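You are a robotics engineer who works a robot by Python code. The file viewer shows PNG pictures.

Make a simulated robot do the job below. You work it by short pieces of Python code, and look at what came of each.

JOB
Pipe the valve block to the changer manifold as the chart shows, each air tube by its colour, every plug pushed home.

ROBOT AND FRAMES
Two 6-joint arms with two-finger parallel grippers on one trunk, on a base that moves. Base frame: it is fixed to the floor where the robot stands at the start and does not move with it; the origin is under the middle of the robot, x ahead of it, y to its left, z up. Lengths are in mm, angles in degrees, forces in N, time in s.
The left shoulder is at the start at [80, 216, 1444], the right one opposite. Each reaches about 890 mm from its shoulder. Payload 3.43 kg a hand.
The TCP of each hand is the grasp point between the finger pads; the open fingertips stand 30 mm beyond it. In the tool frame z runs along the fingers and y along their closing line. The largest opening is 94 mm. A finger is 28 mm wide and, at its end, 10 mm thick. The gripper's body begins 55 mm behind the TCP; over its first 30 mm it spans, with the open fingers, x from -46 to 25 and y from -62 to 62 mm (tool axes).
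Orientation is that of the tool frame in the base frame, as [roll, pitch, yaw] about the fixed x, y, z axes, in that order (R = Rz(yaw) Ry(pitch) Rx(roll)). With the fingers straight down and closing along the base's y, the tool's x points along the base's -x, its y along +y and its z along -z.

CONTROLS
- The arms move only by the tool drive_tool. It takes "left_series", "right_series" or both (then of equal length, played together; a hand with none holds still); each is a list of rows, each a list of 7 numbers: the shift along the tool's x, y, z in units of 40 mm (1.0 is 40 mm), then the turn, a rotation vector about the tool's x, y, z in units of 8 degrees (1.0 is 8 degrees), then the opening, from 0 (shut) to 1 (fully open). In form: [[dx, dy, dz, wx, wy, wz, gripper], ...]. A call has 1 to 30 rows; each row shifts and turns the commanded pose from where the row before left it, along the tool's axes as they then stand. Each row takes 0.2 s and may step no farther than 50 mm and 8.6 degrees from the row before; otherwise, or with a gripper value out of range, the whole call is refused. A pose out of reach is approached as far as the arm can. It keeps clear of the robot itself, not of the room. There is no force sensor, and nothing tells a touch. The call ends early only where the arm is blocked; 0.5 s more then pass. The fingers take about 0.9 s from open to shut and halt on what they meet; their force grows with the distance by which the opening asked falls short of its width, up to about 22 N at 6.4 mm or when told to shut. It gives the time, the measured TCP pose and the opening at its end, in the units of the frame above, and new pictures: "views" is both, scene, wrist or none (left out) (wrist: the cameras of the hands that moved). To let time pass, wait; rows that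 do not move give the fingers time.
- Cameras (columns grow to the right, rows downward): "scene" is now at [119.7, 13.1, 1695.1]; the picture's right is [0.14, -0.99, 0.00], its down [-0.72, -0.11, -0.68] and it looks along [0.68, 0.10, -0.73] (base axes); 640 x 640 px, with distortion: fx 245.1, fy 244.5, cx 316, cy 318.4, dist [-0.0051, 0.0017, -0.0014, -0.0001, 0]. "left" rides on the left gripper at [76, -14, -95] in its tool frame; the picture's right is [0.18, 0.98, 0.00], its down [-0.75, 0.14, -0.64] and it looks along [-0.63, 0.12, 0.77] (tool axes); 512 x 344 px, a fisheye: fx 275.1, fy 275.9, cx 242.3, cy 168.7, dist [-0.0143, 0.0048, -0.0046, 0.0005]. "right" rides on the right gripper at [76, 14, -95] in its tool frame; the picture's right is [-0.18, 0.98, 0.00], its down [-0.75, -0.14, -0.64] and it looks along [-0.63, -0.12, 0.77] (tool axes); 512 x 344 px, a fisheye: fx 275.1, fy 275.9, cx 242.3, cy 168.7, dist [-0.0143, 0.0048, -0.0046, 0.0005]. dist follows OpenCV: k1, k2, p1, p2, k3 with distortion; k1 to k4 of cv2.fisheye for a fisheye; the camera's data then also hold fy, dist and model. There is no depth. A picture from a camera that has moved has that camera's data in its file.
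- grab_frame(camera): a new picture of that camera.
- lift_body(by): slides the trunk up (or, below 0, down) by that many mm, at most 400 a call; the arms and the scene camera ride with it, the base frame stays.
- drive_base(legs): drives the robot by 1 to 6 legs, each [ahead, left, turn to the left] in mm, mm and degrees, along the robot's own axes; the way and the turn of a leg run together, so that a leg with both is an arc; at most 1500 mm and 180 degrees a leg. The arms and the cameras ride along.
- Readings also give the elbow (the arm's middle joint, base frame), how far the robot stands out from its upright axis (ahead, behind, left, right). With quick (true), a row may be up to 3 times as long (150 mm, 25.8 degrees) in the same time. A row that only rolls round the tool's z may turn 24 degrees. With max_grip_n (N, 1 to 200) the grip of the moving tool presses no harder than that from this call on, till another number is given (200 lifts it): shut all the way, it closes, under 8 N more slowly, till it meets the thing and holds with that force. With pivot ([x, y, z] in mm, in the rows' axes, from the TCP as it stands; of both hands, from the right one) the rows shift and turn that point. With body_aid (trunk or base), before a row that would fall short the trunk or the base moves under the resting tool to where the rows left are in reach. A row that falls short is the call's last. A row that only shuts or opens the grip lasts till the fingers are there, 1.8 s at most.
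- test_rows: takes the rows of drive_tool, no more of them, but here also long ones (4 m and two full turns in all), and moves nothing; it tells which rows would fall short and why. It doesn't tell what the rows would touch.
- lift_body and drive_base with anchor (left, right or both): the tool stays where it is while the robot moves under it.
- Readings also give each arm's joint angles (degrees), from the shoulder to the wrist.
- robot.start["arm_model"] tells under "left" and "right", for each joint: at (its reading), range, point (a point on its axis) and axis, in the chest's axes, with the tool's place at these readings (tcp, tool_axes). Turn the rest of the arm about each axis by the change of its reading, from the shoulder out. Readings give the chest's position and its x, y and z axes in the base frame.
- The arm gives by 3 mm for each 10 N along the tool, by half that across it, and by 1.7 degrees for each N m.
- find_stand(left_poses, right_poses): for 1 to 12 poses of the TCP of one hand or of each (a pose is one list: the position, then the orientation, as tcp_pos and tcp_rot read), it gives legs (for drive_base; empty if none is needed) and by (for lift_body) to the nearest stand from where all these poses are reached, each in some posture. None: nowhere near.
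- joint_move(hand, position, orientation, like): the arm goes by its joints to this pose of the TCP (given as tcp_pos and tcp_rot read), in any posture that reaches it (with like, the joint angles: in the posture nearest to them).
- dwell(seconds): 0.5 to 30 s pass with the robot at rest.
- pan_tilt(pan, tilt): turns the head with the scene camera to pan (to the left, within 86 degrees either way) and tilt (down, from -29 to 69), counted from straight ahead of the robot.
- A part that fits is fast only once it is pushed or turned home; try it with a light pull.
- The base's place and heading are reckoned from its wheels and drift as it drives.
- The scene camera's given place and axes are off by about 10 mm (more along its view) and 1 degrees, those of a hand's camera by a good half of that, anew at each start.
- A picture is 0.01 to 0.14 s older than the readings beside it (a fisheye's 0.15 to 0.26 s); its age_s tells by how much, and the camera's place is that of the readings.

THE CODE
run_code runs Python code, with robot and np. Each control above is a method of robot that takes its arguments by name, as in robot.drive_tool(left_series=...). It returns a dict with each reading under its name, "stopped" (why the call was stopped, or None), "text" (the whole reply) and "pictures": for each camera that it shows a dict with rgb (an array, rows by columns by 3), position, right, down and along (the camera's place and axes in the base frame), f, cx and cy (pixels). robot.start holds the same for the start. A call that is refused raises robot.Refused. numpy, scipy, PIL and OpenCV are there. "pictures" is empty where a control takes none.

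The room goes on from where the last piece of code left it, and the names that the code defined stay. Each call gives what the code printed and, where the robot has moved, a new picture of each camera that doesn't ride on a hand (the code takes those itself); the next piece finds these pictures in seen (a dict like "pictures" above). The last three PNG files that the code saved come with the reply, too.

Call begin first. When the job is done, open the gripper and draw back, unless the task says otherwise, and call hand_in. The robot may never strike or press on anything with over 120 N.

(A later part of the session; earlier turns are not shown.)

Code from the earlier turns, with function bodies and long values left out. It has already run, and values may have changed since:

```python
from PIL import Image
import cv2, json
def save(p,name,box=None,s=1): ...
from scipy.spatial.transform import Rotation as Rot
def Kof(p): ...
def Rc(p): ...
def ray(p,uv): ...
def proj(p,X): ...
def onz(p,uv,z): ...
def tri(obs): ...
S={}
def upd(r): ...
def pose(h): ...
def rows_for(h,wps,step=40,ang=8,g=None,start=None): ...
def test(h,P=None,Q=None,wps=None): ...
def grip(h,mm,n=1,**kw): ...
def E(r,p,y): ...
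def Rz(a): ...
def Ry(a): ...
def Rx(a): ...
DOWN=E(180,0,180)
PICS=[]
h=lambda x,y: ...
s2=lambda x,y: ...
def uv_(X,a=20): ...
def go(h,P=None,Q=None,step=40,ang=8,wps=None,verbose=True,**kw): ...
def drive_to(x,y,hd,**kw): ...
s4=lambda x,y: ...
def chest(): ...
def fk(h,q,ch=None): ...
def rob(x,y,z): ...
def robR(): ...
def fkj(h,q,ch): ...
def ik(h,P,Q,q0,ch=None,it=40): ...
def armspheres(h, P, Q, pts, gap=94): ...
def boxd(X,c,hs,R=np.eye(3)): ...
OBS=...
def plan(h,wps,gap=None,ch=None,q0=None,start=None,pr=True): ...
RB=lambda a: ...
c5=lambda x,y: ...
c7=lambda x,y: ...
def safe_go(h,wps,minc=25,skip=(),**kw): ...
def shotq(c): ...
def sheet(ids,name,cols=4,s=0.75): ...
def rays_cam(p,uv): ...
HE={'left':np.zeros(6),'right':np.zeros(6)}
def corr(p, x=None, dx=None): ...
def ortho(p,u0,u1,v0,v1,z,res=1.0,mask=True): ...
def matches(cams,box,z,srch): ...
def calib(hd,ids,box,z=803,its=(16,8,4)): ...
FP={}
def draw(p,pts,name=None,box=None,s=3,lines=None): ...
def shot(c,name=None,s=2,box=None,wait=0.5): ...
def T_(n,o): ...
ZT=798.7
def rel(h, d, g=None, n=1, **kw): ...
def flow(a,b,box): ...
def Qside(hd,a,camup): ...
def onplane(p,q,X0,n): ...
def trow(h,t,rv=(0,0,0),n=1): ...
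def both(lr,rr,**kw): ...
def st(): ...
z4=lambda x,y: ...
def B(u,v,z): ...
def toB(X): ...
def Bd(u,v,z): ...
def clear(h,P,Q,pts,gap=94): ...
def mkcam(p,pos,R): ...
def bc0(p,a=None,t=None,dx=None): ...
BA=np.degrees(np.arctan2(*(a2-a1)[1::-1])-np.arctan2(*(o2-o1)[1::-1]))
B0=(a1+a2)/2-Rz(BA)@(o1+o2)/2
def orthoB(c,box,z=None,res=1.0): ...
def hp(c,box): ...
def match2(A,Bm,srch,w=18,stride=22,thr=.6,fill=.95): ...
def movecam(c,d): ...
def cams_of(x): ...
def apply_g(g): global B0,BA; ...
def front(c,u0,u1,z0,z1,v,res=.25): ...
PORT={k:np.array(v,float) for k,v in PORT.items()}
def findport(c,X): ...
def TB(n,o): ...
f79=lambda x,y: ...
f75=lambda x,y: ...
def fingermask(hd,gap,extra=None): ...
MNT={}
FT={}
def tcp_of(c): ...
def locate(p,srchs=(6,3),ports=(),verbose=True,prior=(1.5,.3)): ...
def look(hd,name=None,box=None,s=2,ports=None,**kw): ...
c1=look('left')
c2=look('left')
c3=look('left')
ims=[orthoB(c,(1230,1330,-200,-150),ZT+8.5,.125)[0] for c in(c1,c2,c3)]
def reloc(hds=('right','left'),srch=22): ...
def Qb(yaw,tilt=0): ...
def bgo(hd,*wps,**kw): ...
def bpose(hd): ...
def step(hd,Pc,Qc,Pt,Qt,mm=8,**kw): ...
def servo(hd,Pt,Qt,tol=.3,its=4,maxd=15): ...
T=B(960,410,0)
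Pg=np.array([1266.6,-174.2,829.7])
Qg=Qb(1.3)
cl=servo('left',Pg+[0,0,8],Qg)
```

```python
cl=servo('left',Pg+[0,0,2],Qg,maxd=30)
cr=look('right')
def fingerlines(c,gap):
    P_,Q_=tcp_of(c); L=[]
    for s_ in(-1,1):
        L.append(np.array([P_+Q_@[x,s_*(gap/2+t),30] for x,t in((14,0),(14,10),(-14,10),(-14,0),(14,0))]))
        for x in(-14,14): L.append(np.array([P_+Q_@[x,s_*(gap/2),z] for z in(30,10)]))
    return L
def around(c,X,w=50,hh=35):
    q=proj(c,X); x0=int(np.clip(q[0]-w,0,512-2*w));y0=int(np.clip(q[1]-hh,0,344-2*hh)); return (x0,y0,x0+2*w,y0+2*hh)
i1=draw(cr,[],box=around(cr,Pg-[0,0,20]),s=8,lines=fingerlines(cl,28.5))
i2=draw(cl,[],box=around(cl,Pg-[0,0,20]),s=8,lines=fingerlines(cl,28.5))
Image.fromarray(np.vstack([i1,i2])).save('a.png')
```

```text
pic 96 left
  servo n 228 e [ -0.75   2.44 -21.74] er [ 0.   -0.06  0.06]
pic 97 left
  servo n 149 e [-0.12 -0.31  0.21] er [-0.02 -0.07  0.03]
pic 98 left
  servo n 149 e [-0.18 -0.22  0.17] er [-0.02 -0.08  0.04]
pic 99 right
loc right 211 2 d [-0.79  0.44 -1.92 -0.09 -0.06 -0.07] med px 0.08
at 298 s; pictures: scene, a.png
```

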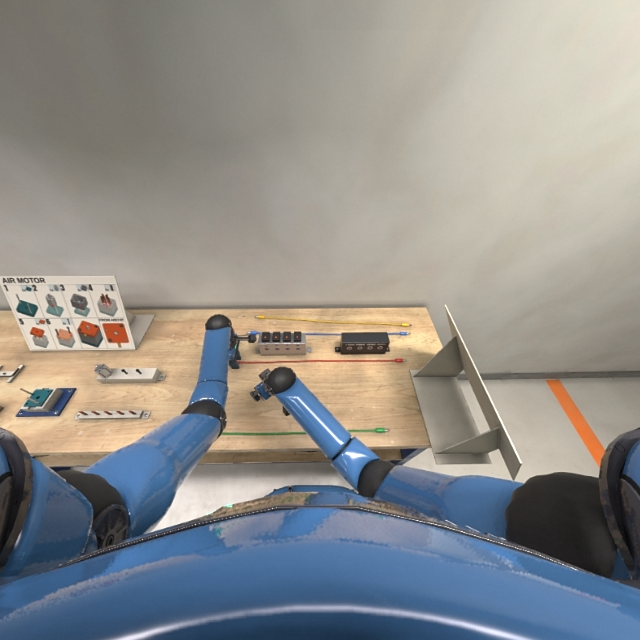

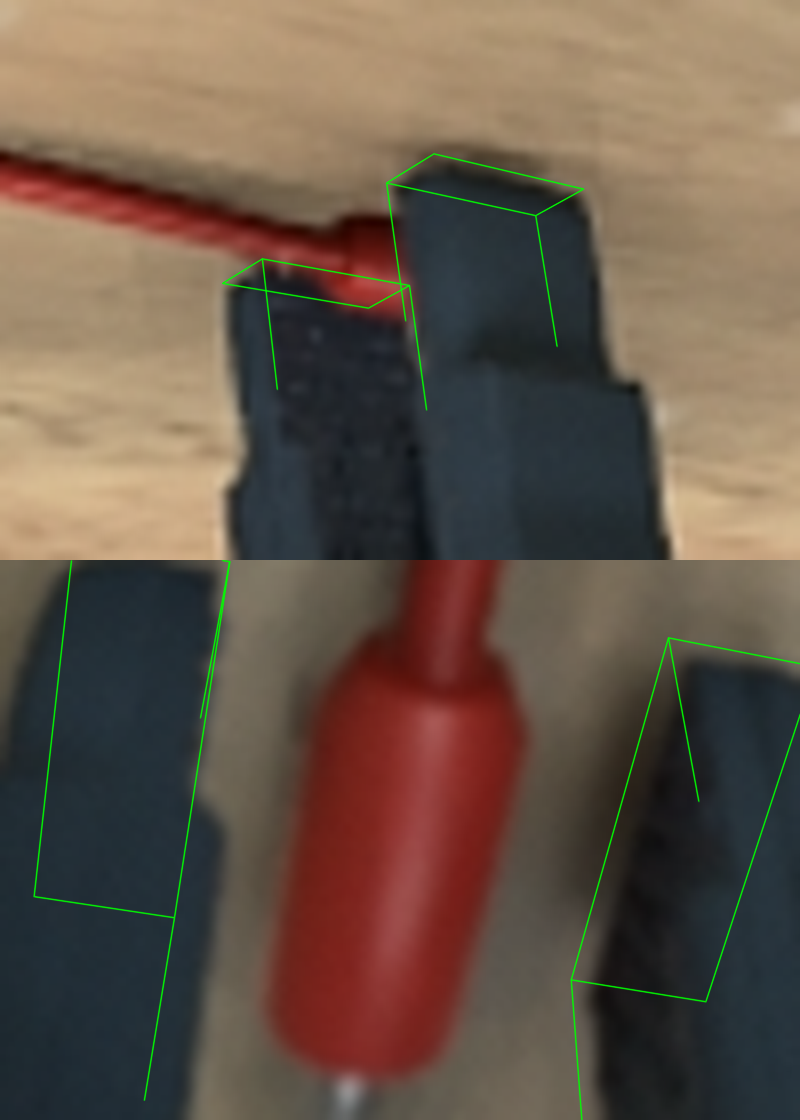

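```python
rel('left',Bd(-.5,0,-2)); grip('left',0); 
cl=look('left'); print(tcp_of(cl)[0])
rel('left',Bd(0,0,25),n=4)
cl=look('left','b.png'); cr=look('right','a.png'); print(tcp_of(cl)[0],S['left_finger_gap'])
def toolplane(cobs,chold,x0=-50,x1=40,z0=0,z1=45,res=.1,grid=True):
    P_,Q_=tcp_of(chold); xs=np.arange(x0,x1,res);zs=np.arange(z0,z1,res);X_,Z_=np.meshgrid(xs,zs)
    uv=proj(cobs,P_+np.c_[X_.ravel(),0*X_.ravel(),Z_.ravel()]@Q_.T).astype(np.float32).reshape(*X_.shape,2)
    im=cv2.remap(cobs['rgb'],uv[...,0],uv[...,1],cv2.INTER_CUBIC).copy()
    if grid:
        for x_ in range(x0,x1,10): cv2.line(im,(int((x_-x0)/res),0),(int((x_-x0)/res),12),(255,255,255),1); cv2.putText(im,str(x_),(int((x_-x0)/res)+2,22),0,.4,(255,255,255))
        for z_ in range(z0,z1,5): cv2.line(im,(0,int((z_-z0)/res)),(12,int((z_-z0)/res)),(255,255,255),1); cv2.putText(im,str(z_),(14,int((z_-z0)/res)+4),0,.4,(255,255,255))
    return im
Image.fromarray(toolplane(cr,cl)).save('c.png')
```

```text
left gap 12.7 None
pic 100 left
loc left 155 0 d [ 0.42 -2.33 -1.87 -0.1  -0.04  0.19] med px 0.11
[1265.88 -174.5   829.52]
pic 101 left
loc left 237 0 d [ 1.43 -2.03 -0.61 -0.18 -0.02  0.1 ] med px 0.10
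pic 102 right
loc right 208 2 d [-0.76  0.44 -1.87 -0.08 -0.05 -0.08] med px 0.08
[1265.91 -174.88  854.31] 12.7
at 302 s; pictures: scene, b.png, a.png, c.png
```

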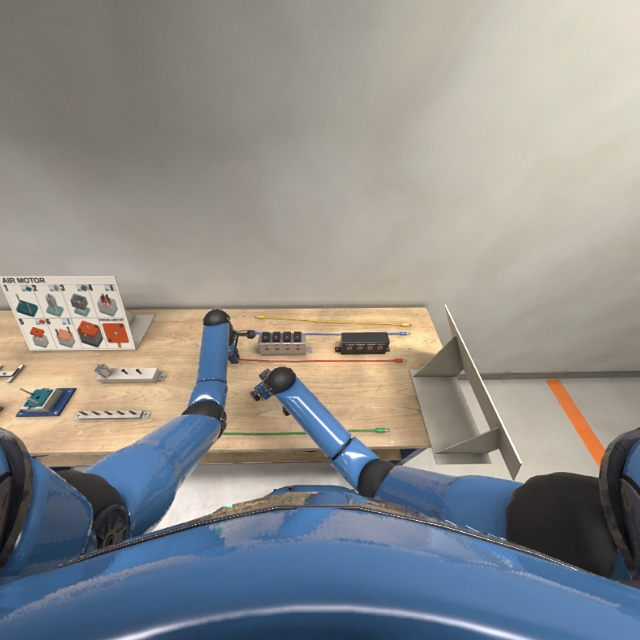

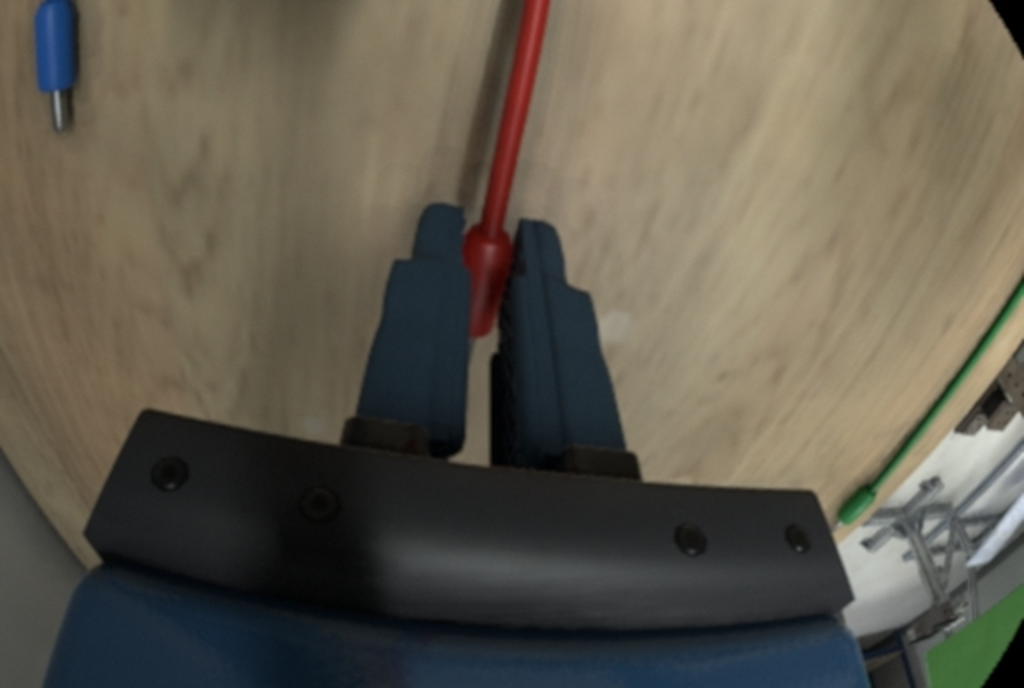

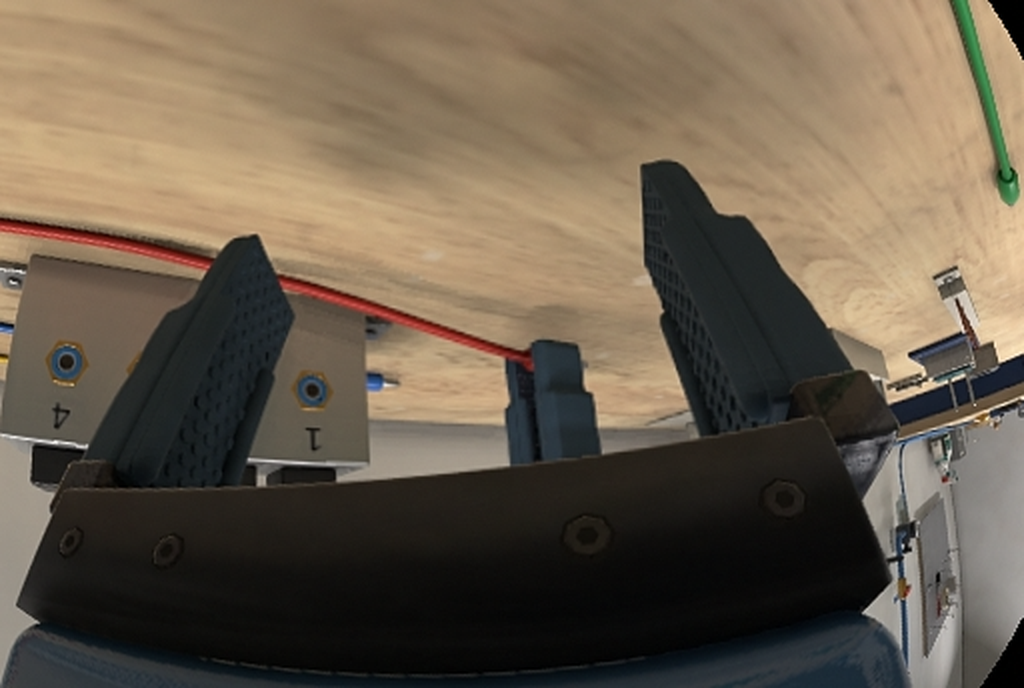

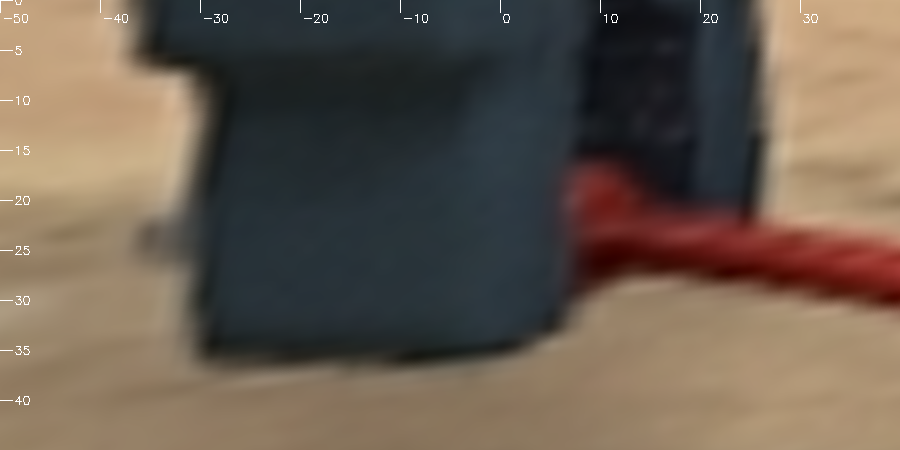

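```python
bgo('right',((1000,-20,940),Qb(-60,-30)),((820,20,980),Qb(-90,-30)),minc=10)
bgo('left',((1240,-100,900),Qb(8)),((1240,-10,930),Qb(15)),((1360,10,930),Qb(18)),minc=10,step=20)
s=shot('scene','a.png',s=4,box=(170,290,470,470))
```

```text
right [773.6 335.6 979.1] [179.9  30.1 112.1] 93.9 J [-19.9 -17.4   0.  136.6  -9.8 -90.6  17.5]
NOT RUN err 4.3 {} [  29.76    5.01    0.    110.21    0.   -115.     78.17]
pic 103 scene
at 305 s; pictures: scene, a.png
```

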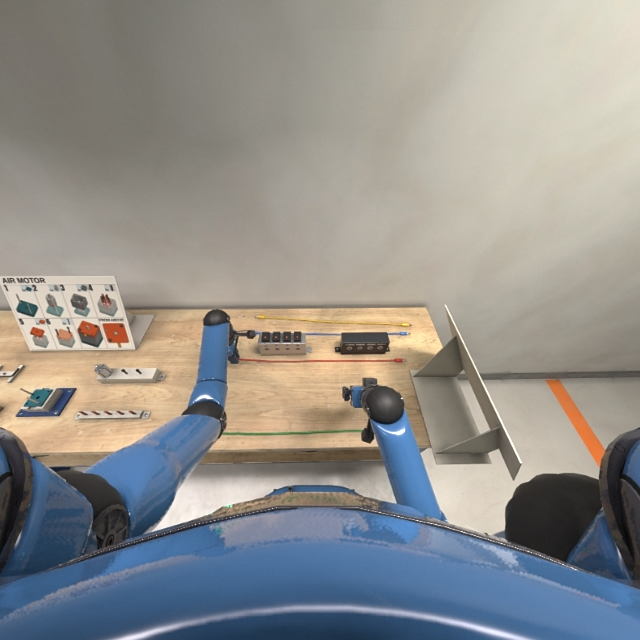

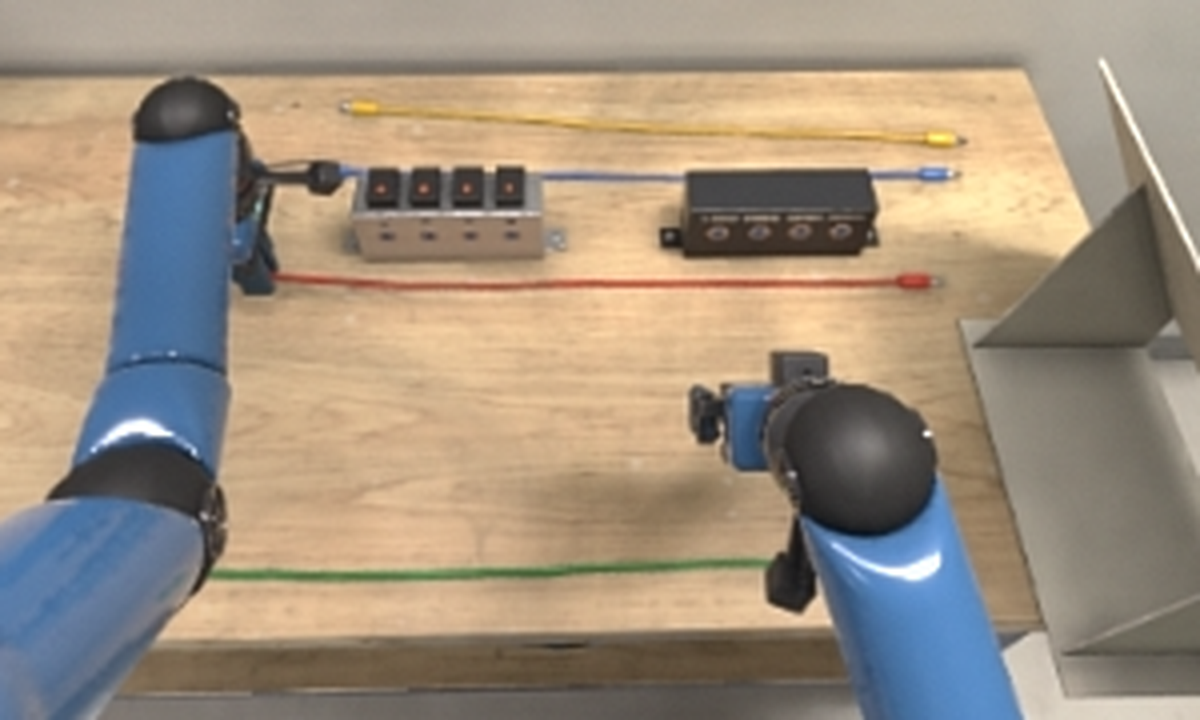

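```python
bgo('left',((1250,-100,890),Qb(8)),((1255,-20,895),Qb(15)),((1360,-10,895),Qb(16)),minc=10,step=20)
s=shot('scene','a.png',s=4,box=(150,290,450,470))
```

```text
left [1284.5  512.2  894.5] [ 179.8    0.2 -141.8] 12.7 J [  28.1    6.3    0.   102.3   -0.3 -108.7   77.6]
pic 104 scene
at 309 s; pictures: scene, a.png
```

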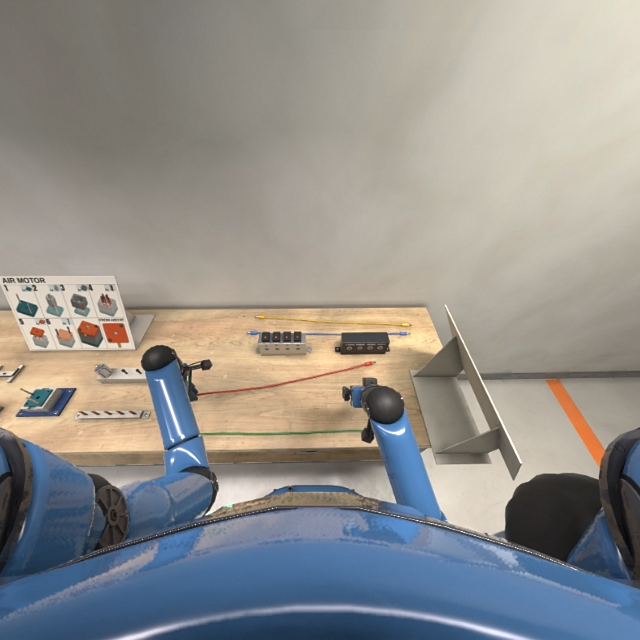

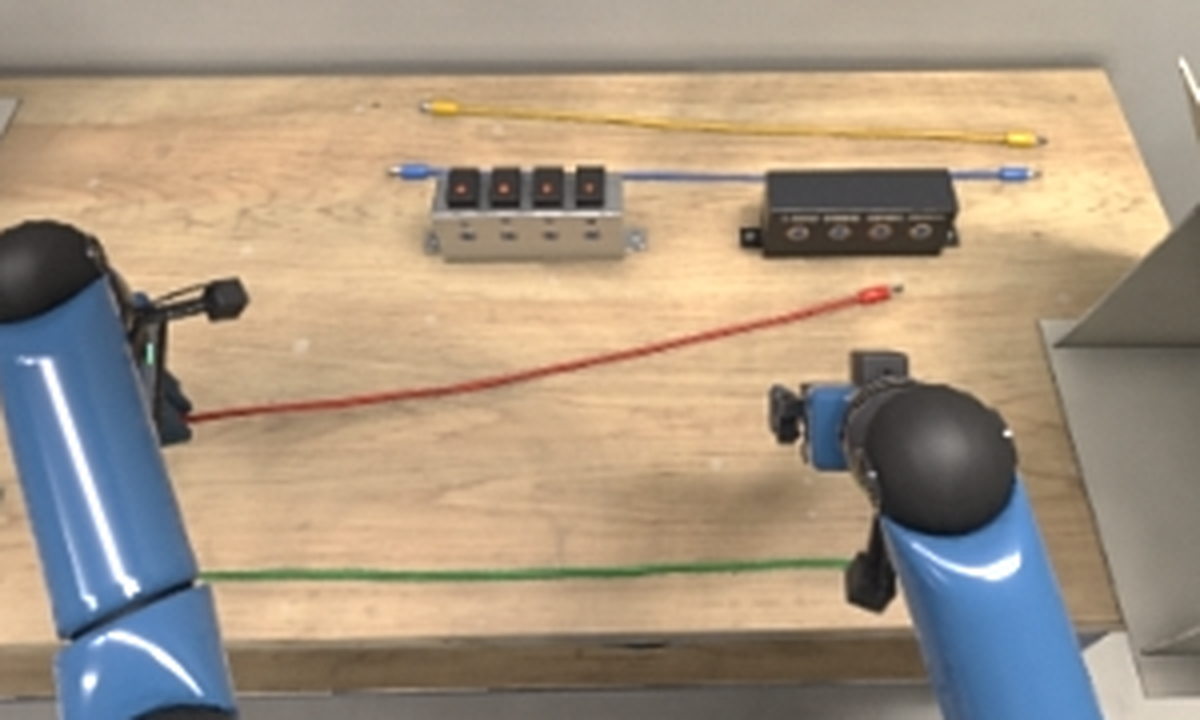

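```python
YI=-88.8; AX=Rz(YI)@np.array([1.,0,0])
bgo('left',((1290,-100,885),Qb(-45)),minc=10,step=15,ang=5)
s1=shot('scene')
bgo('left',((1200,-130,880),Qb(YI)),minc=10,step=15,ang=5)
s2=shot('scene')
save(np.vstack([s1['rgb'][290:470,150:450],s2['rgb'][290:470,150:450]]),'a.png',s=3)
```

```text
left [1253.9  401.7  887.3] [-179.6    0.4  157.1] 12.7 J [  14.9   14.9    0.    89.4    0.1 -103.7   29.9]
pic 105 scene
left [1182.8  338.7  879.4] [179.9  -0.2 113.4] 12.7 J [   3.    17.8    0.    83.7   -0.1 -101.7   -1.9]
pic 106 scene
at 315 s; pictures: scene, a.png
```

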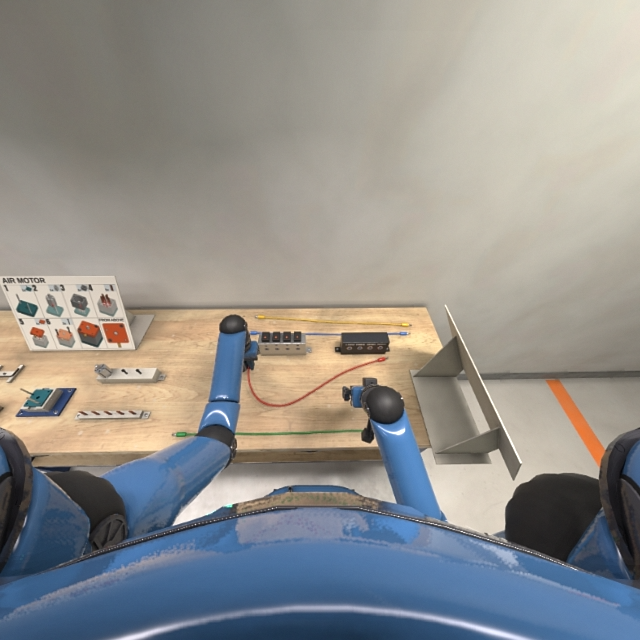

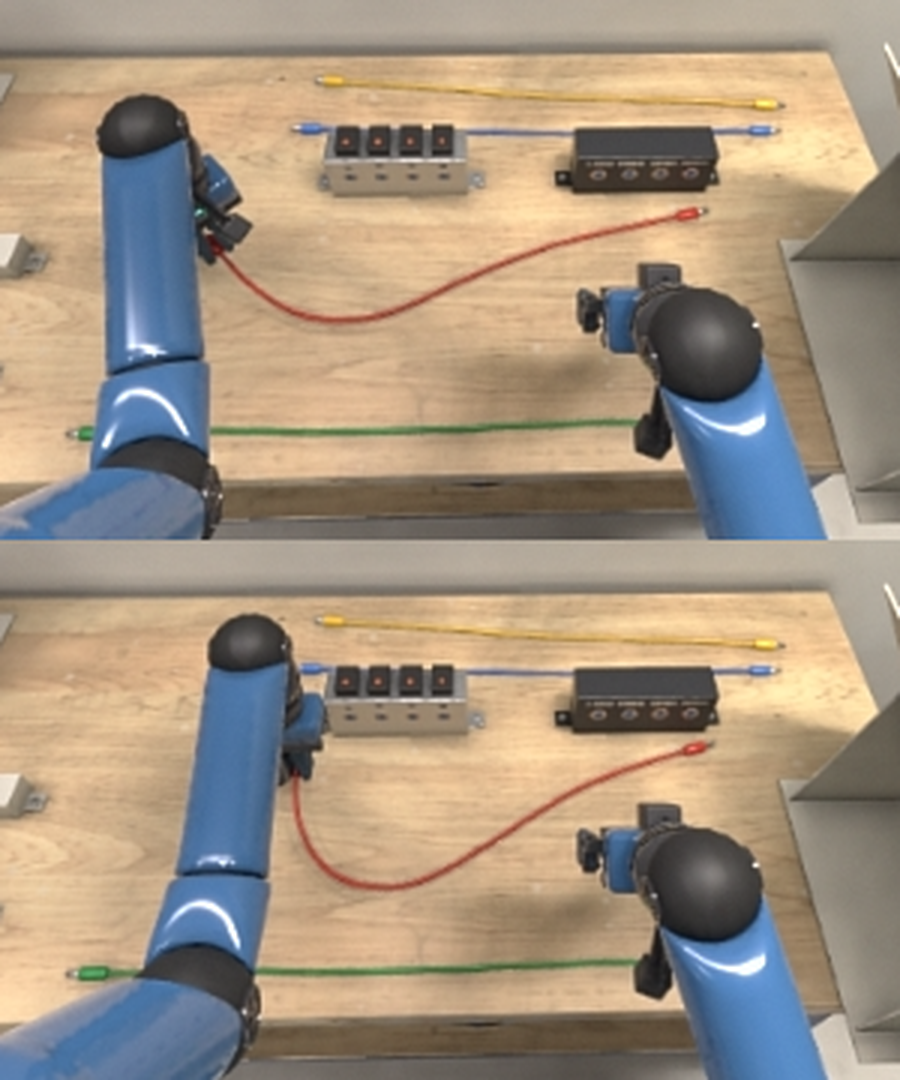

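```python
QI=Qb(YI)
def pre(port,d,tip=(-35,0,24),Q=QI): return PORT[port]-AX*d-Q@np.array(tip,float)
bgo('left',(pre('V2',25),QI),minc=5,step=15)
cl=servo('left',pre('V2',25),QI)
def findobs(hd,T,side,elev=(5,30),az=(-5,25),dist=(110,230),n=1500,minc=14,seed=0,gap=None,top=3,extra=None):
    rng=np.random.default_rng(seed); out=[]; gap=S[hd+'_finger_gap'] if gap is None else gap
    M=cv2.erode(fingermask(hd,gap).astype(np.uint8),np.ones((45,45),np.uint8),borderValue=0)>0
    p=FP[hd,94]; ch=chest(); q0=S[hd+'_joint angles']; cand=[]
    for i in range(n*10):
        e,a,d=np.radians(rng.uniform(*elev)),np.radians(rng.uniform(*az)),rng.uniform(*dist)
        C=T+d*np.array([side*np.cos(e)*np.cos(a),np.cos(e)*np.sin(a),np.sin(e)])
        yaw=(0 if side<0 else -180)+side*rng.uniform(-10,65); tilt=-rng.uniform(0,60); roll=rng.uniform(-30,30)
        Q=Rz(yaw)@Ry(tilt)@Rx(roll)@DOWN; P_=C-Q@MNT[hd][0]
        uv=proj(mkcam({**p},C,Q@MNT[hd][1]),T)
        if not(30<uv[0]<470 and 25<uv[1]<330) or not M[int(uv[1]),int(uv[0])]: continue
        cand.append((d+abs(roll)*.4+np.degrees(a)*.7+abs(uv[0]-242)*.06,P_,Q,yaw,tilt,roll,d,np.degrees(e),np.degrees(a),uv))
    cand.sort(key=lambda x:x[0])
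    o='left' if hd=='right' else 'right'
    Po,Qo,po=fk(o,S[o+'_joint angles']); so=armspheres(o,Po,Qo,po,S[o+'_finger_gap'])
    for cd in cand:
        P_,Q=B(*cd[1]),Rz(BA)@cd[2]; w=P_-Q[:,2]*205
        sp=armspheres(hd,P_,Q,np.array([w]*7),gap); X=(sp[:,:3]-B0)@Rz(BA)
        if min((boxd(X,*v)-sp[:,3]).min() for v in OBS.values())<minc: continue
        if (np.linalg.norm(sp[:,None,:3]-so[None,:,:3],axis=2)-sp[:,None,3]-so[None,:,3]).min()<minc+10: continue
        if extra is not None and not extra(X,sp[:,3]): continue
        q,err,pts=ik(hd,P_,Q,q0,ch)
        if err>1 or abs(q[5])>111 or q[3]<15: continue
        cl_=clear(hd,P_,Q,pts,gap)
        if min(cl_.values())<minc or cl_['other']<minc+10: continue
        out.append(cd); print('obs TCP',cd[1],'ypr',np.round(cd[3:6]),'d,el,az',np.round(cd[6:9]),cd[9].round(),q.round(),{k:round(v) for k,v in cl_.items() if v<50})
        if len(out)>=top: break
    return [(c[1],c[2]) for c in out]
T=PORT['V2']-AX*25
o1=findobs('right',T,-1); o2=findobs('right',T,-1,gap=0)
s=shot('scene','a.png',s=4,box=(150,290,450,470))
```

```text
left [1101.7  285.3  873.8] [179.9  -0.2 113.5] 12.7 J [ -8.3  21.7   0.   76.9   0.  -98.8   9.5]
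pic 107 left
  servo n 253 e [0.4  0.97 1.39] er [-0.21  0.05 -0.24]
pic 108 left
  servo n 251 e [ 0.35 -0.44  0.93] er [0.3  0.07 0.28]
pic 109 left
  servo n 253 e [ 0.24  0.32 -0.81] er [-0.21  0.07 -0.25]
pic 110 left
  servo n 250 e [ 0.25 -0.25  0.19] er [ 0.07 -0.22  0.14]
obs TCP [ 991.99 -209.52  889.35] ypr [-62. -58.  20.] d,el,az [190.  10.  22.] [357.  41.] [-14.  15.   0.  71.  49. -44. -48.] {'man': 46, 'valve': 15, 'other': 28}
obs TCP [ 982.23 -202.93  923.41] ypr [ -9. -60. -28.] d,el,az [218.  13.  15.] [357.  49.] [-13.  12.   0.  80.  49. -45. -72.] {'valve': 26, 'other': 28}
obs TCP [ 967.21 -193.92  917.25] ypr [-51. -55.   2.] d,el,az [223.  17.  24.] [369.  41.] [-15.  10.   0.  86.  29. -48. -35.] {'valve': 28, 'other': 29}
obs TCP [1010.56 -279.95  936.87] ypr [-19. -46. -23.] d,el,az [193.  28.  -4.] [463.  51.] [-18.  28.   0.  66.  23. -48. -51.] {'valve': 14, 'other': 25}
obs TCP [1030.03 -232.7   948.06] ypr [  2. -48. -23.] d,el,az [201.  29.   1.] [351.  29.] [-16.  26.   0.  70.  41. -61. -75.] {'valve': 14, 'other': 27}
obs TCP [ 957.57 -229.56  859.88] ypr [-65.  -5.  12.] d,el,az [203.  28.   7.] [451. 113.] [-16.  47.   0.  30.  14. -74. -13.] {'bench': 28, 'man': 39, 'valve': 16}
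pic 111 scene
at 321 s; pictures: scene, a.png
```

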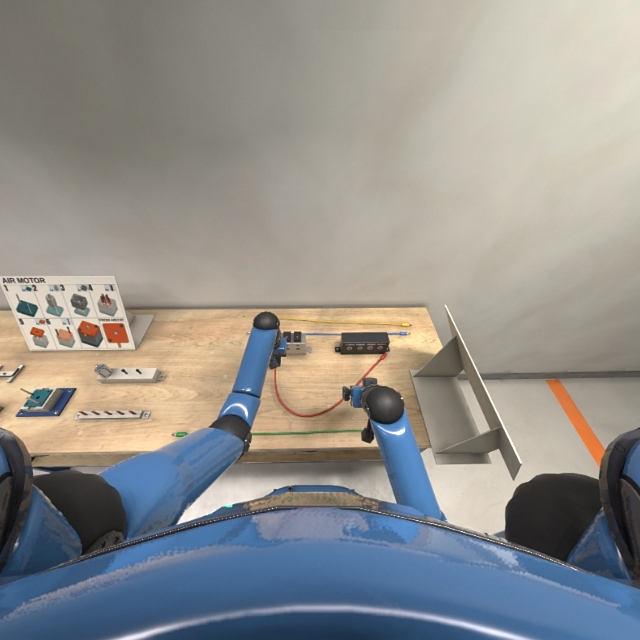

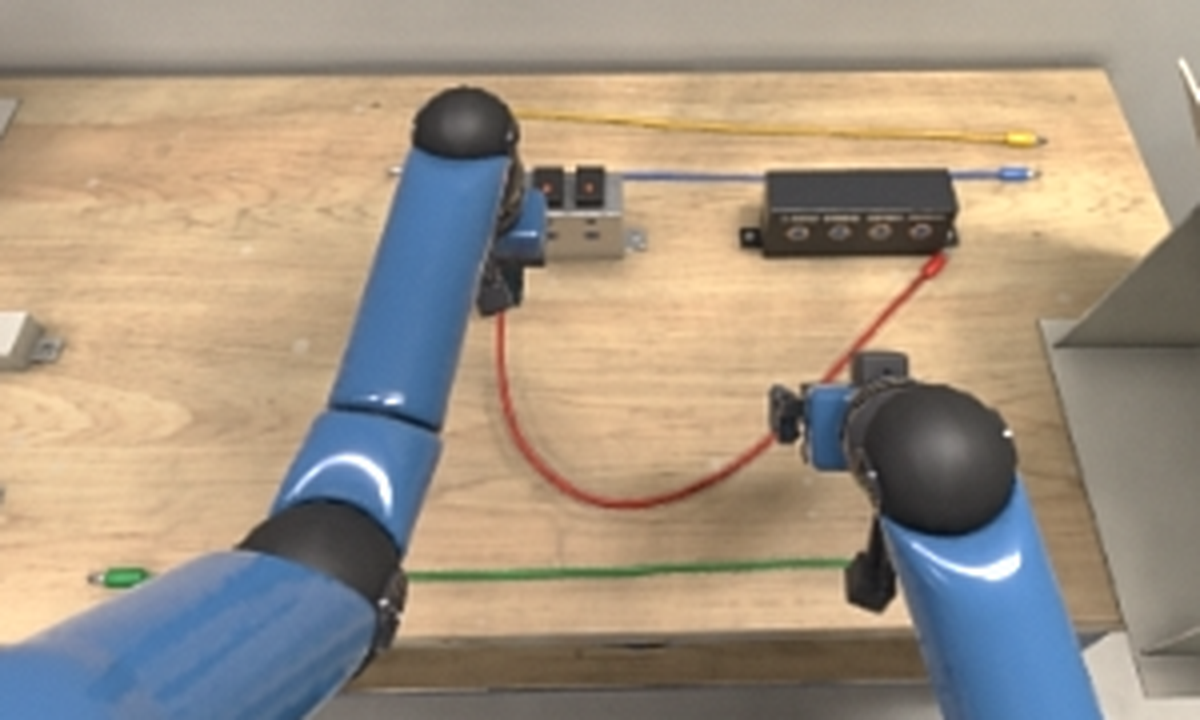

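```python
def findobs(hd,T,side,elev=(5,30),az=(-5,25),dist=(100,230),n=15000,minc=14,seed=0,gap=None,top=3,extra=None,yaws=(-50,65)):
    rng=np.random.default_rng(seed); out=[]; gap=S[hd+'_finger_gap'] if gap is None else gap
    M=cv2.erode(fingermask(hd,gap).astype(np.uint8),np.ones((51,51),np.uint8),borderValue=0)>0
    p=FP[hd,94]; ch=chest(); q0=S[hd+'_joint angles']; cand=[]
    for i in range(n):
        e,a,d=np.radians(rng.uniform(*elev)),np.radians(rng.uniform(*az)),rng.uniform(*dist)
        C=T+d*np.array([side*np.cos(e)*np.cos(a),np.cos(e)*np.sin(a),np.sin(e)])
        yaw=(0 if side<0 else -180)+side*rng.uniform(*yaws); tilt=-rng.uniform(0,55); roll=rng.uniform(-25,25)
        Q=Rz(yaw)@Ry(tilt)@Rx(roll)@DOWN; P_=C-Q@MNT[hd][0]
        uv=proj(mkcam({**p},C,Q@MNT[hd][1]),T)
        if not(40<uv[0]<460 and 70<uv[1]<330) or not M[int(uv[1]),int(uv[0])]: continue
        cand.append((d+abs(roll)*.4+np.degrees(a)*.7+abs(uv[0]-242)*.06,P_,Q,yaw,tilt,roll,d,np.degrees(e),np.degrees(a),uv))
    cand.sort(key=lambda x:x[0])
    o='left' if hd=='right' else 'right'
    Po,Qo,po=fk(o,S[o+'_joint angles']); so=armspheres(o,Po,Qo,po,S[o+'_finger_gap'])
    for cd in cand:
        P_,Q=B(*cd[1]),Rz(BA)@cd[2]; w=P_-Q[:,2]*205
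        sp=armspheres(hd,P_,Q,np.array([w]*7),gap); X=(sp[:,:3]-B0)@Rz(BA)
        if min((boxd(X,*v)-sp[:,3]).min() for v in OBS.values())<minc: continue
        if (np.linalg.norm(sp[:,None,:3]-so[None,:,:3],axis=2)-sp[:,None,3]-so[None,:,3]).min()<minc+8: continue
        if extra is not None and not extra(X,sp[:,3]): continue
        q,err,pts=ik(hd,P_,Q,q0,ch)
        if err>1 or abs(q[5])>111 or q[3]<15: continue
        cl_=clear(hd,P_,Q,pts,gap)
        if min(cl_.values())<minc or cl_['other']<minc+8: continue
        out.append(cd); print('obs TCP',cd[1],'ypr',np.round(cd[3:6]),'d,el,az',np.round(cd[6:9]),cd[9].round(),q.round(),{k:round(v) for k,v in cl_.items() if v<50})
        if len(out)>=top: break
    return [(c[1],c[2]) for c in out]
o1=findobs('right',T,-1,gap=0); o2=findobs('right',T,-1,gap=0,elev=(35,60)); o3=findobs('right',T,-1,gap=55)
```

```text
obs TCP [1024.96 -157.34  889.86] ypr [ 48. -51. -20.] d,el,az [188.  11.  -4.] [143.  89.] [ -13.   47.    0.   19.   53.  -83. -130.] {'man': 24, 'valve': 15, 'other': 28}
obs TCP [ 956.5  -230.63  858.44] ypr [-65.  -4.  10.] d,el,az [200.  28.   7.] [460. 118.] [-17.  47.   0.  29.  11. -74. -12.] {'bench': 27, 'man': 41, 'valve': 17}
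obs TCP [1002.82 -102.95  868.74] ypr [ 41. -53.  -2.] d,el,az [204.   5.   9.] [ 44. 155.] [ -13.   42.    0.   25.   47.  -94. -124.] {'bench': 41, 'man': 23, 'valve': 21, 'other': 34}
obs TCP [ 962.62 -240.93  905.51] ypr [-59.  -4.  -1.] d,el,az [214.  40.   6.] [447. 105.] [-21.  45.   0.  42.   0. -83. -10.] {'valve': 15, 'other': 40}
obs TCP [ 953.81 -229.79  894.07] ypr [-62.  -6.   1.] d,el,az [213.  36.  10.] [452. 113.] [-20.  40.   0.  49.   2. -84.  -8.] {'valve': 23, 'other': 46}
obs TCP [ 956.56 -249.89  916.57] ypr [-59.  -8.  -3.] d,el,az [221.  40.   5.] [458.  86.] [-20.  42.   0.  49.  -1. -83. -10.] {'valve': 21, 'other': 48}
obs TCP [1002.82 -102.95  868.74] ypr [ 41. -53.  -2.] d,el,az [204.   5.   9.] [ 44. 155.] [ -13.   42.    0.   25.   47.  -94. -124.] {'bench': 41, 'man': 23, 'valve': 21, 'other': 34}
obs TCP [1000.77 -107.94  877.34] ypr [ 41. -42.  -5.] d,el,az [211.  13.   8.] [ 61. 146.] [ -15.   32.    0.   51.   40.  -97. -114.] {'bench': 47, 'man': 32, 'valve': 31, 'other': 27}
obs TCP [1018.94  -88.38  872.92] ypr [ 32. -50.  -5.] d,el,az [205.   8.  18.] [ 50. 144.] [ -15.   27.    0.   56.   49.  -93. -107.] {'bench': 44, 'valve': 43, 'other': 24}
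at 321 s; pictures: none, as the robot has not moved
```

```python
grip('right',0)
ok=bgo('right',((900,-110,960),Qb(-62,-10)),((940,-215,950),o2[1][1]),o2[1],minc=12)
cA=look('right','a.png')
ok=bgo('right',((930,-150,930),Qb(-40,-15)),((940,-110,920),Qb(20,-35)),o3[1],minc=12)
cB=look('right','b.png')
cl=look('left'); print(tcp_of(cl)[0])
Image.fromarray(np.vstack([toolplane(c,cl,x0=-70,x1=20,z0=10,z1=40) for c in(cA,cB)])).save('c.png')
```

```text
right gap 0.0 None
right [990.4 154.8 894.6] [178.6   6.1 139.9] 0.0 J [-19.6  39.8   0.   49.9   2.3 -83.9  -8.3]
pic 112 right
loc right 38 2 d [-0.67 -0.47 -0.49 -0.04 -0.04 -0.02] med px 0.16
right [990.3 286.4 877.3] [-175.3   41.6 -117.2] 0.0 J [ -15.6   32.1    0.    51.3   39.7  -96.9 -113.1]
pic 113 right
loc right 119 1 d [-0.93 -0.86  0.56 -0.1   0.06 -0.06] med px 0.16
pic 114 left
loc left 224 1 d [-0.35 -1.29 -0.76 -0.05  0.    0.11] med px 0.06
[1104.86 -150.11  873.34]
at 331 s; pictures: scene, a.png, b.png, c.png
```

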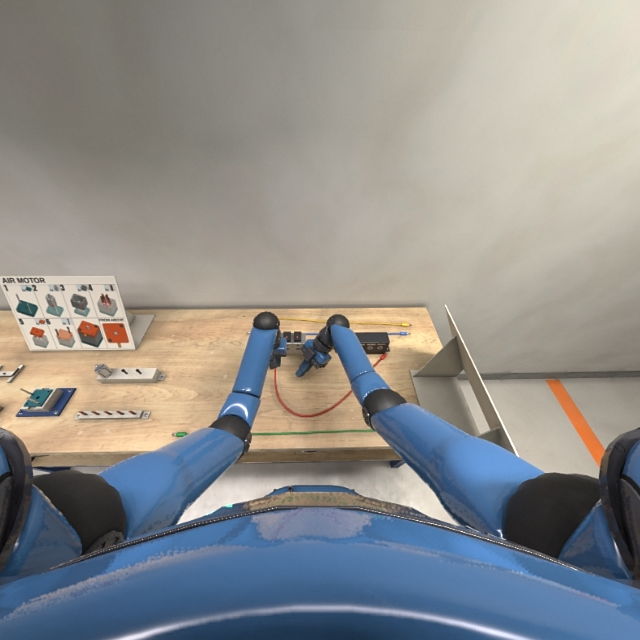

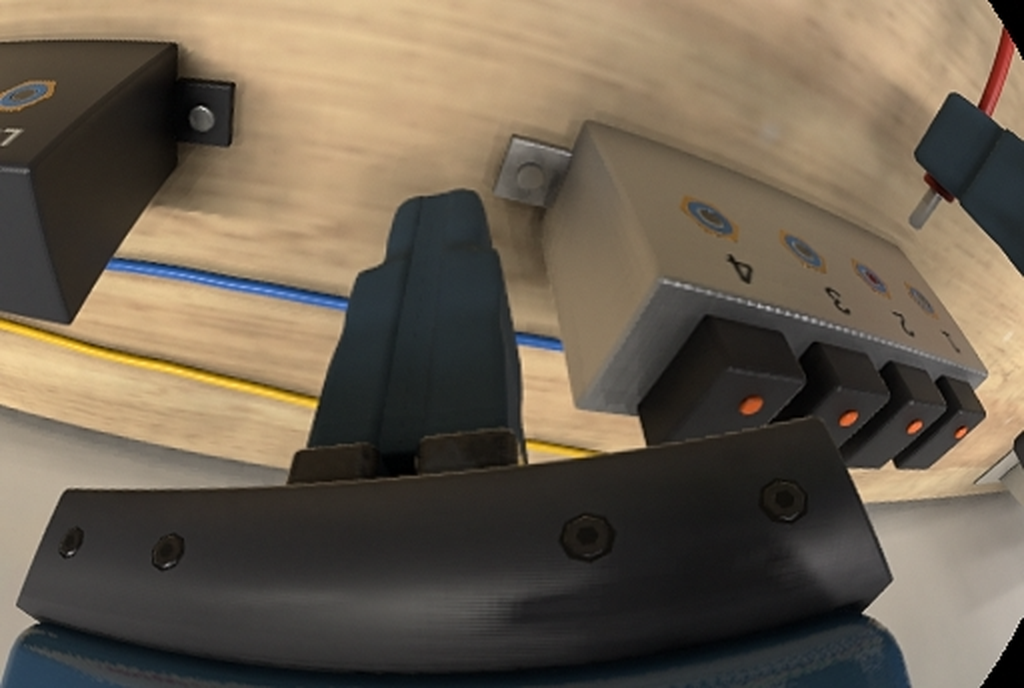

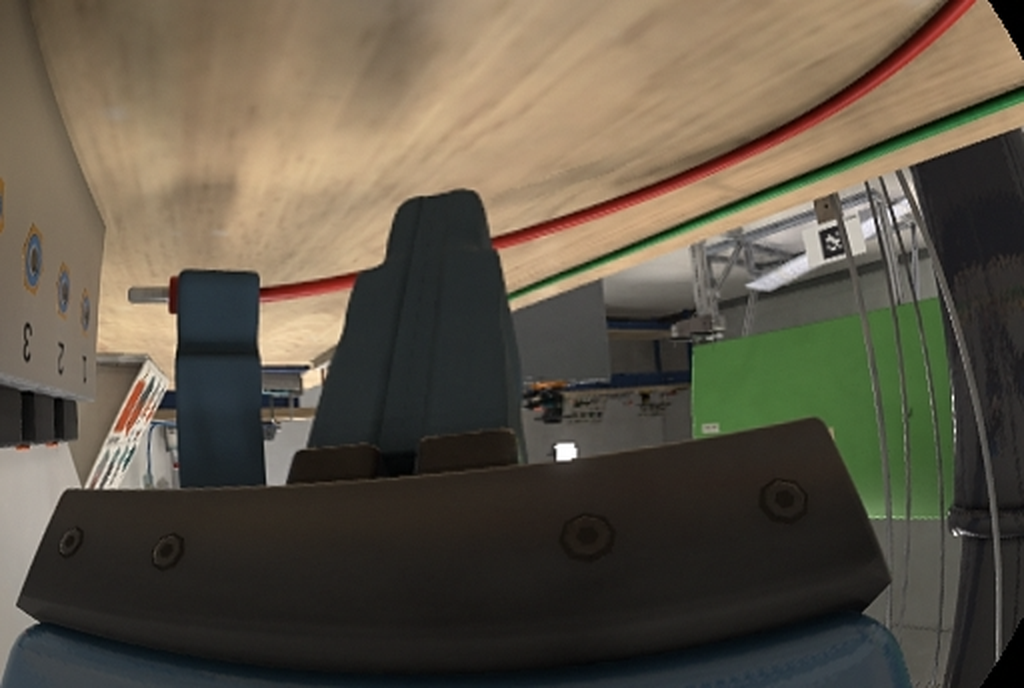

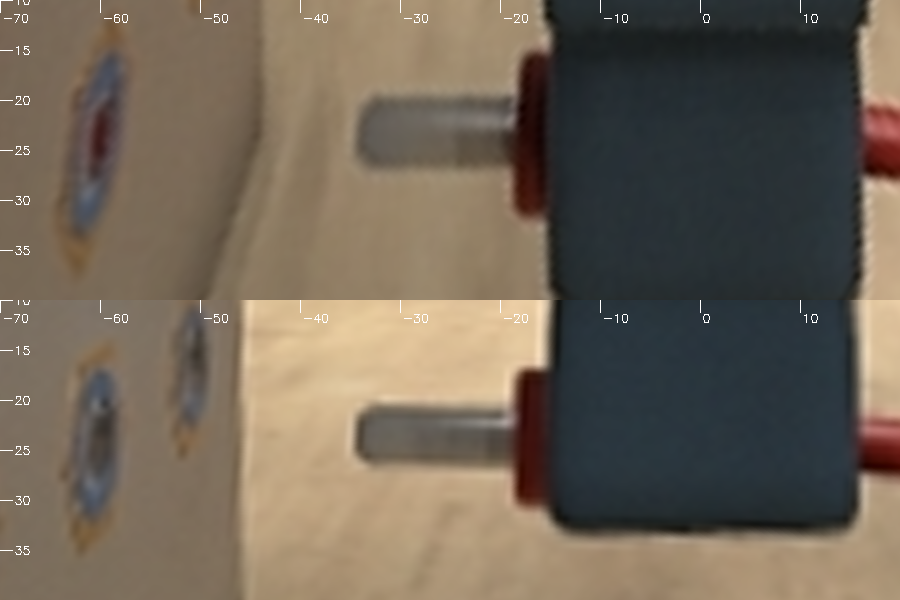

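```python
TIP={'left':np.array([-34.3,.6,23.7])}
def portview(c,port,res=.1,lines=True,d0=-8,d1=62,hz=13):
    # vertical plane through the port axis; left = block
    ds=np.arange(d0,d1,res);zs=np.arange(hz,-hz,-res);D_,Z_=np.meshgrid(ds,zs)
    X=PORT[port]-D_.ravel()[:,None]*AX+Z_.ravel()[:,None]*np.array([0,0,1.])
    uv=proj(c,X).astype(np.float32).reshape(*D_.shape,2); im=cv2.remap(c['rgb'],uv[...,0],uv[...,1],cv2.INTER_CUBIC).copy()
    if lines:
        y=int(hz/res)
        for dz in(-3,3):
            for x_ in range(0,im.shape[1],16): cv2.line(im,(x_,int(y+dz/res)),(x_+3,int(y+dz/res)),(0,255,0),1)
        for d in range(0,d1,5): cv2.line(im,(int((d-d0)/res),0),(int((d-d0)/res),14),(255,255,0),1); cv2.putText(im,str(d),(int((d-d0)/res)+2,24),0,.4,(255,255,0))
        for y_ in range(0,im.shape[0],16): cv2.line(im,(int(-d0/res),y_),(int(-d0/res),y_+3),(255,255,0),1)
    return im
def tiperr(c,hd,port):
    P_,Q_=tcp_of(c); t=P_+Q_@TIP[hd]-PORT[port]; lat=np.array([-AX[1],AX[0],0])
    return np.array([-t@AX,t@lat,t[2]])
cl=servo('left',pre('V2',3,TIP['left']),QI,maxd=30,tol=.3,its=5)
print('tip d,lat,z',tiperr(cl,'left','V2'))
cB=look('right'); Image.fromarray(portview(cB,'V2')).save('a.png'); save(cl,'b.png',(190,100,290,220),6)
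```

```text
pic 115 left
  servo n 225 e [ -0.03 -23.12  -0.19] er [ 0.12 -0.25  0.16]
pic 116 left
  servo n 204 e [ 0.19  0.74 -0.7 ] er [ 0.12 -0.25  0.16]
pic 117 left
  servo n 198 e [ 0.4  -0.8   0.22] er [0.07 0.26 0.15]
pic 118 left
  servo n 206 e [ 0.35 -0.32 -0.24] er [-0.47  0.26 -0.36]
pic 119 left
  servo n 199 e [-0.97  0.36  0.79] er [ 0.14 -0.23  0.18]
pic 120 left
  servo n 202 e [ 0.03 -0.19 -0.37] er [ 0.1  -0.19  0.15]
tip d,lat,z [ 3.15 -0.19  0.43]
pic 121 right
loc right 111 1 d [-1.09 -0.83  0.44 -0.05  0.   -0.12] med px 0.13
at 337 s; pictures: scene, a.png, b.png
```

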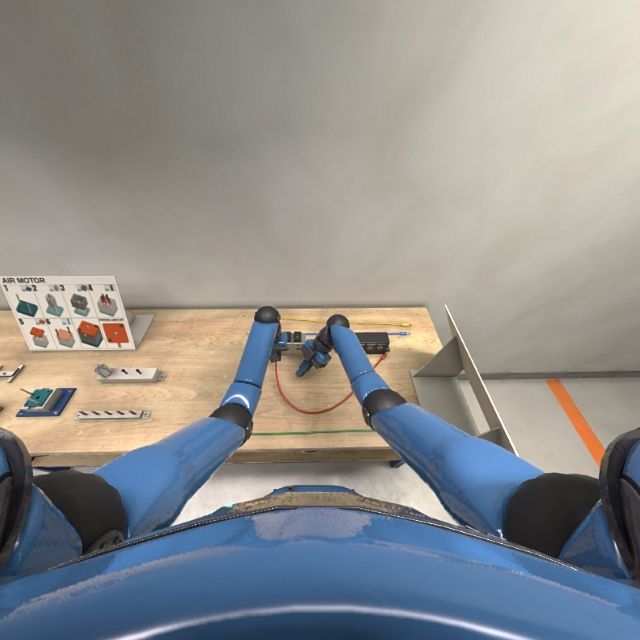

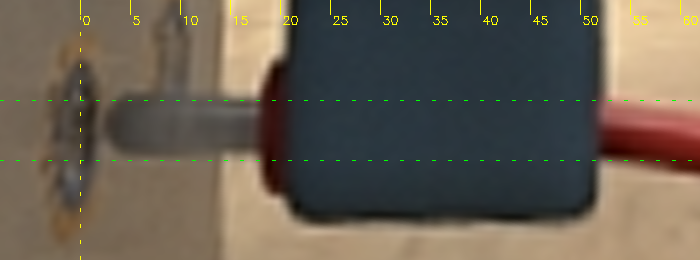

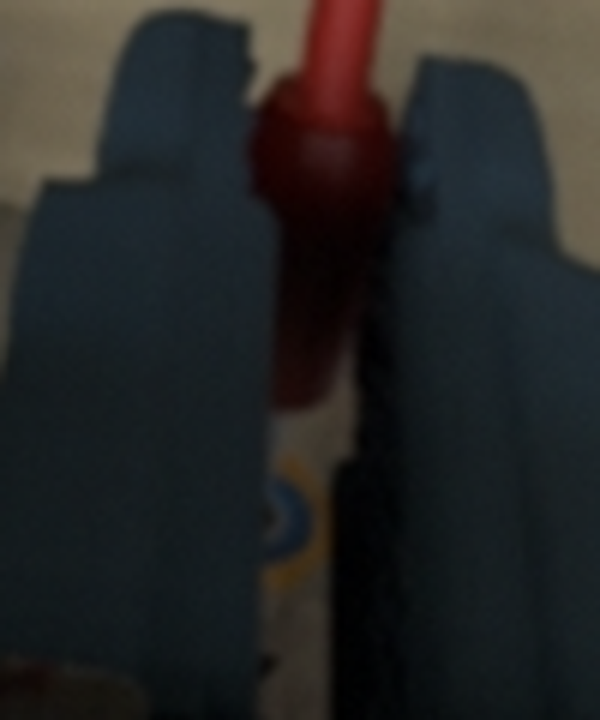

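```python
LAT=np.array([-AX[1],AX[0],0])
def feed(hd,port,steps,obs=None,lat=0,dz=0,stop=3.0):
    ims=[]; c=look(hd,verbose=False); e0=tiperr(c,hd,port); tot=0
    for i,s_ in enumerate(steps):
        d=AX*s_+(LAT*lat+np.array([0,0,dz]) if i==0 else 0)
        t=tcp_of(c)[1].T@d; r=upd(robot.drive_tool(**{hd+'_series':trow(hd,t,n=2)})); tot+=s_
        c=look(hd,verbose=False); e=tiperr(c,hd,port); lag=tot-(e0[0]-e[0])
        print('cmd',tot,'tip',e,'lag %.2f'%lag,'rot',Rot.from_matrix(tcp_of(c)[1]@QI.T).as_rotvec(degrees=True),'gap',S[hd+'_finger_gap'],r['stopped'])
        if obs: ims.append(portview(look(obs,verbose=False),port))
        if lag>stop or r['stopped']: print('halt: lag'); break
    if ims: Image.fromarray(np.vstack(ims[-6:])).save('a.png')
    return c
cl=feed('left','V2',[2,3,3,3,3],obs='right',dz=-.5)
```

```text
pic 122 left
pic 123 left
cmd 2 tip [ 1.28 -0.56  0.14] lag 0.11 rot [-0.14  0.23 -0.16] gap 12.7 None
pic 124 right
pic 125 left
cmd 5 tip [-1.83 -0.35 -0.24] lag 0.00 rot [ 0.01  0.19 -0.12] gap 12.7 None
pic 126 right
pic 127 left
cmd 8 tip [-4.76  0.37 -0.73] lag 0.07 rot [-0.04 -0.07  0.27] gap 12.7 None
pic 128 right
pic 129 left
cmd 11 tip [-6.15  0.3  -0.76] lag 1.68 rot [ 0.16 -0.06  0.24] gap 12.7 None
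pic 130 right
pic 131 left
cmd 14 tip [-9.57  0.3  -0.79] lag 1.26 rot [ 0.05 -0.08  0.23] gap 12.7 None
pic 132 right
at 347 s; pictures: scene, a.png
```

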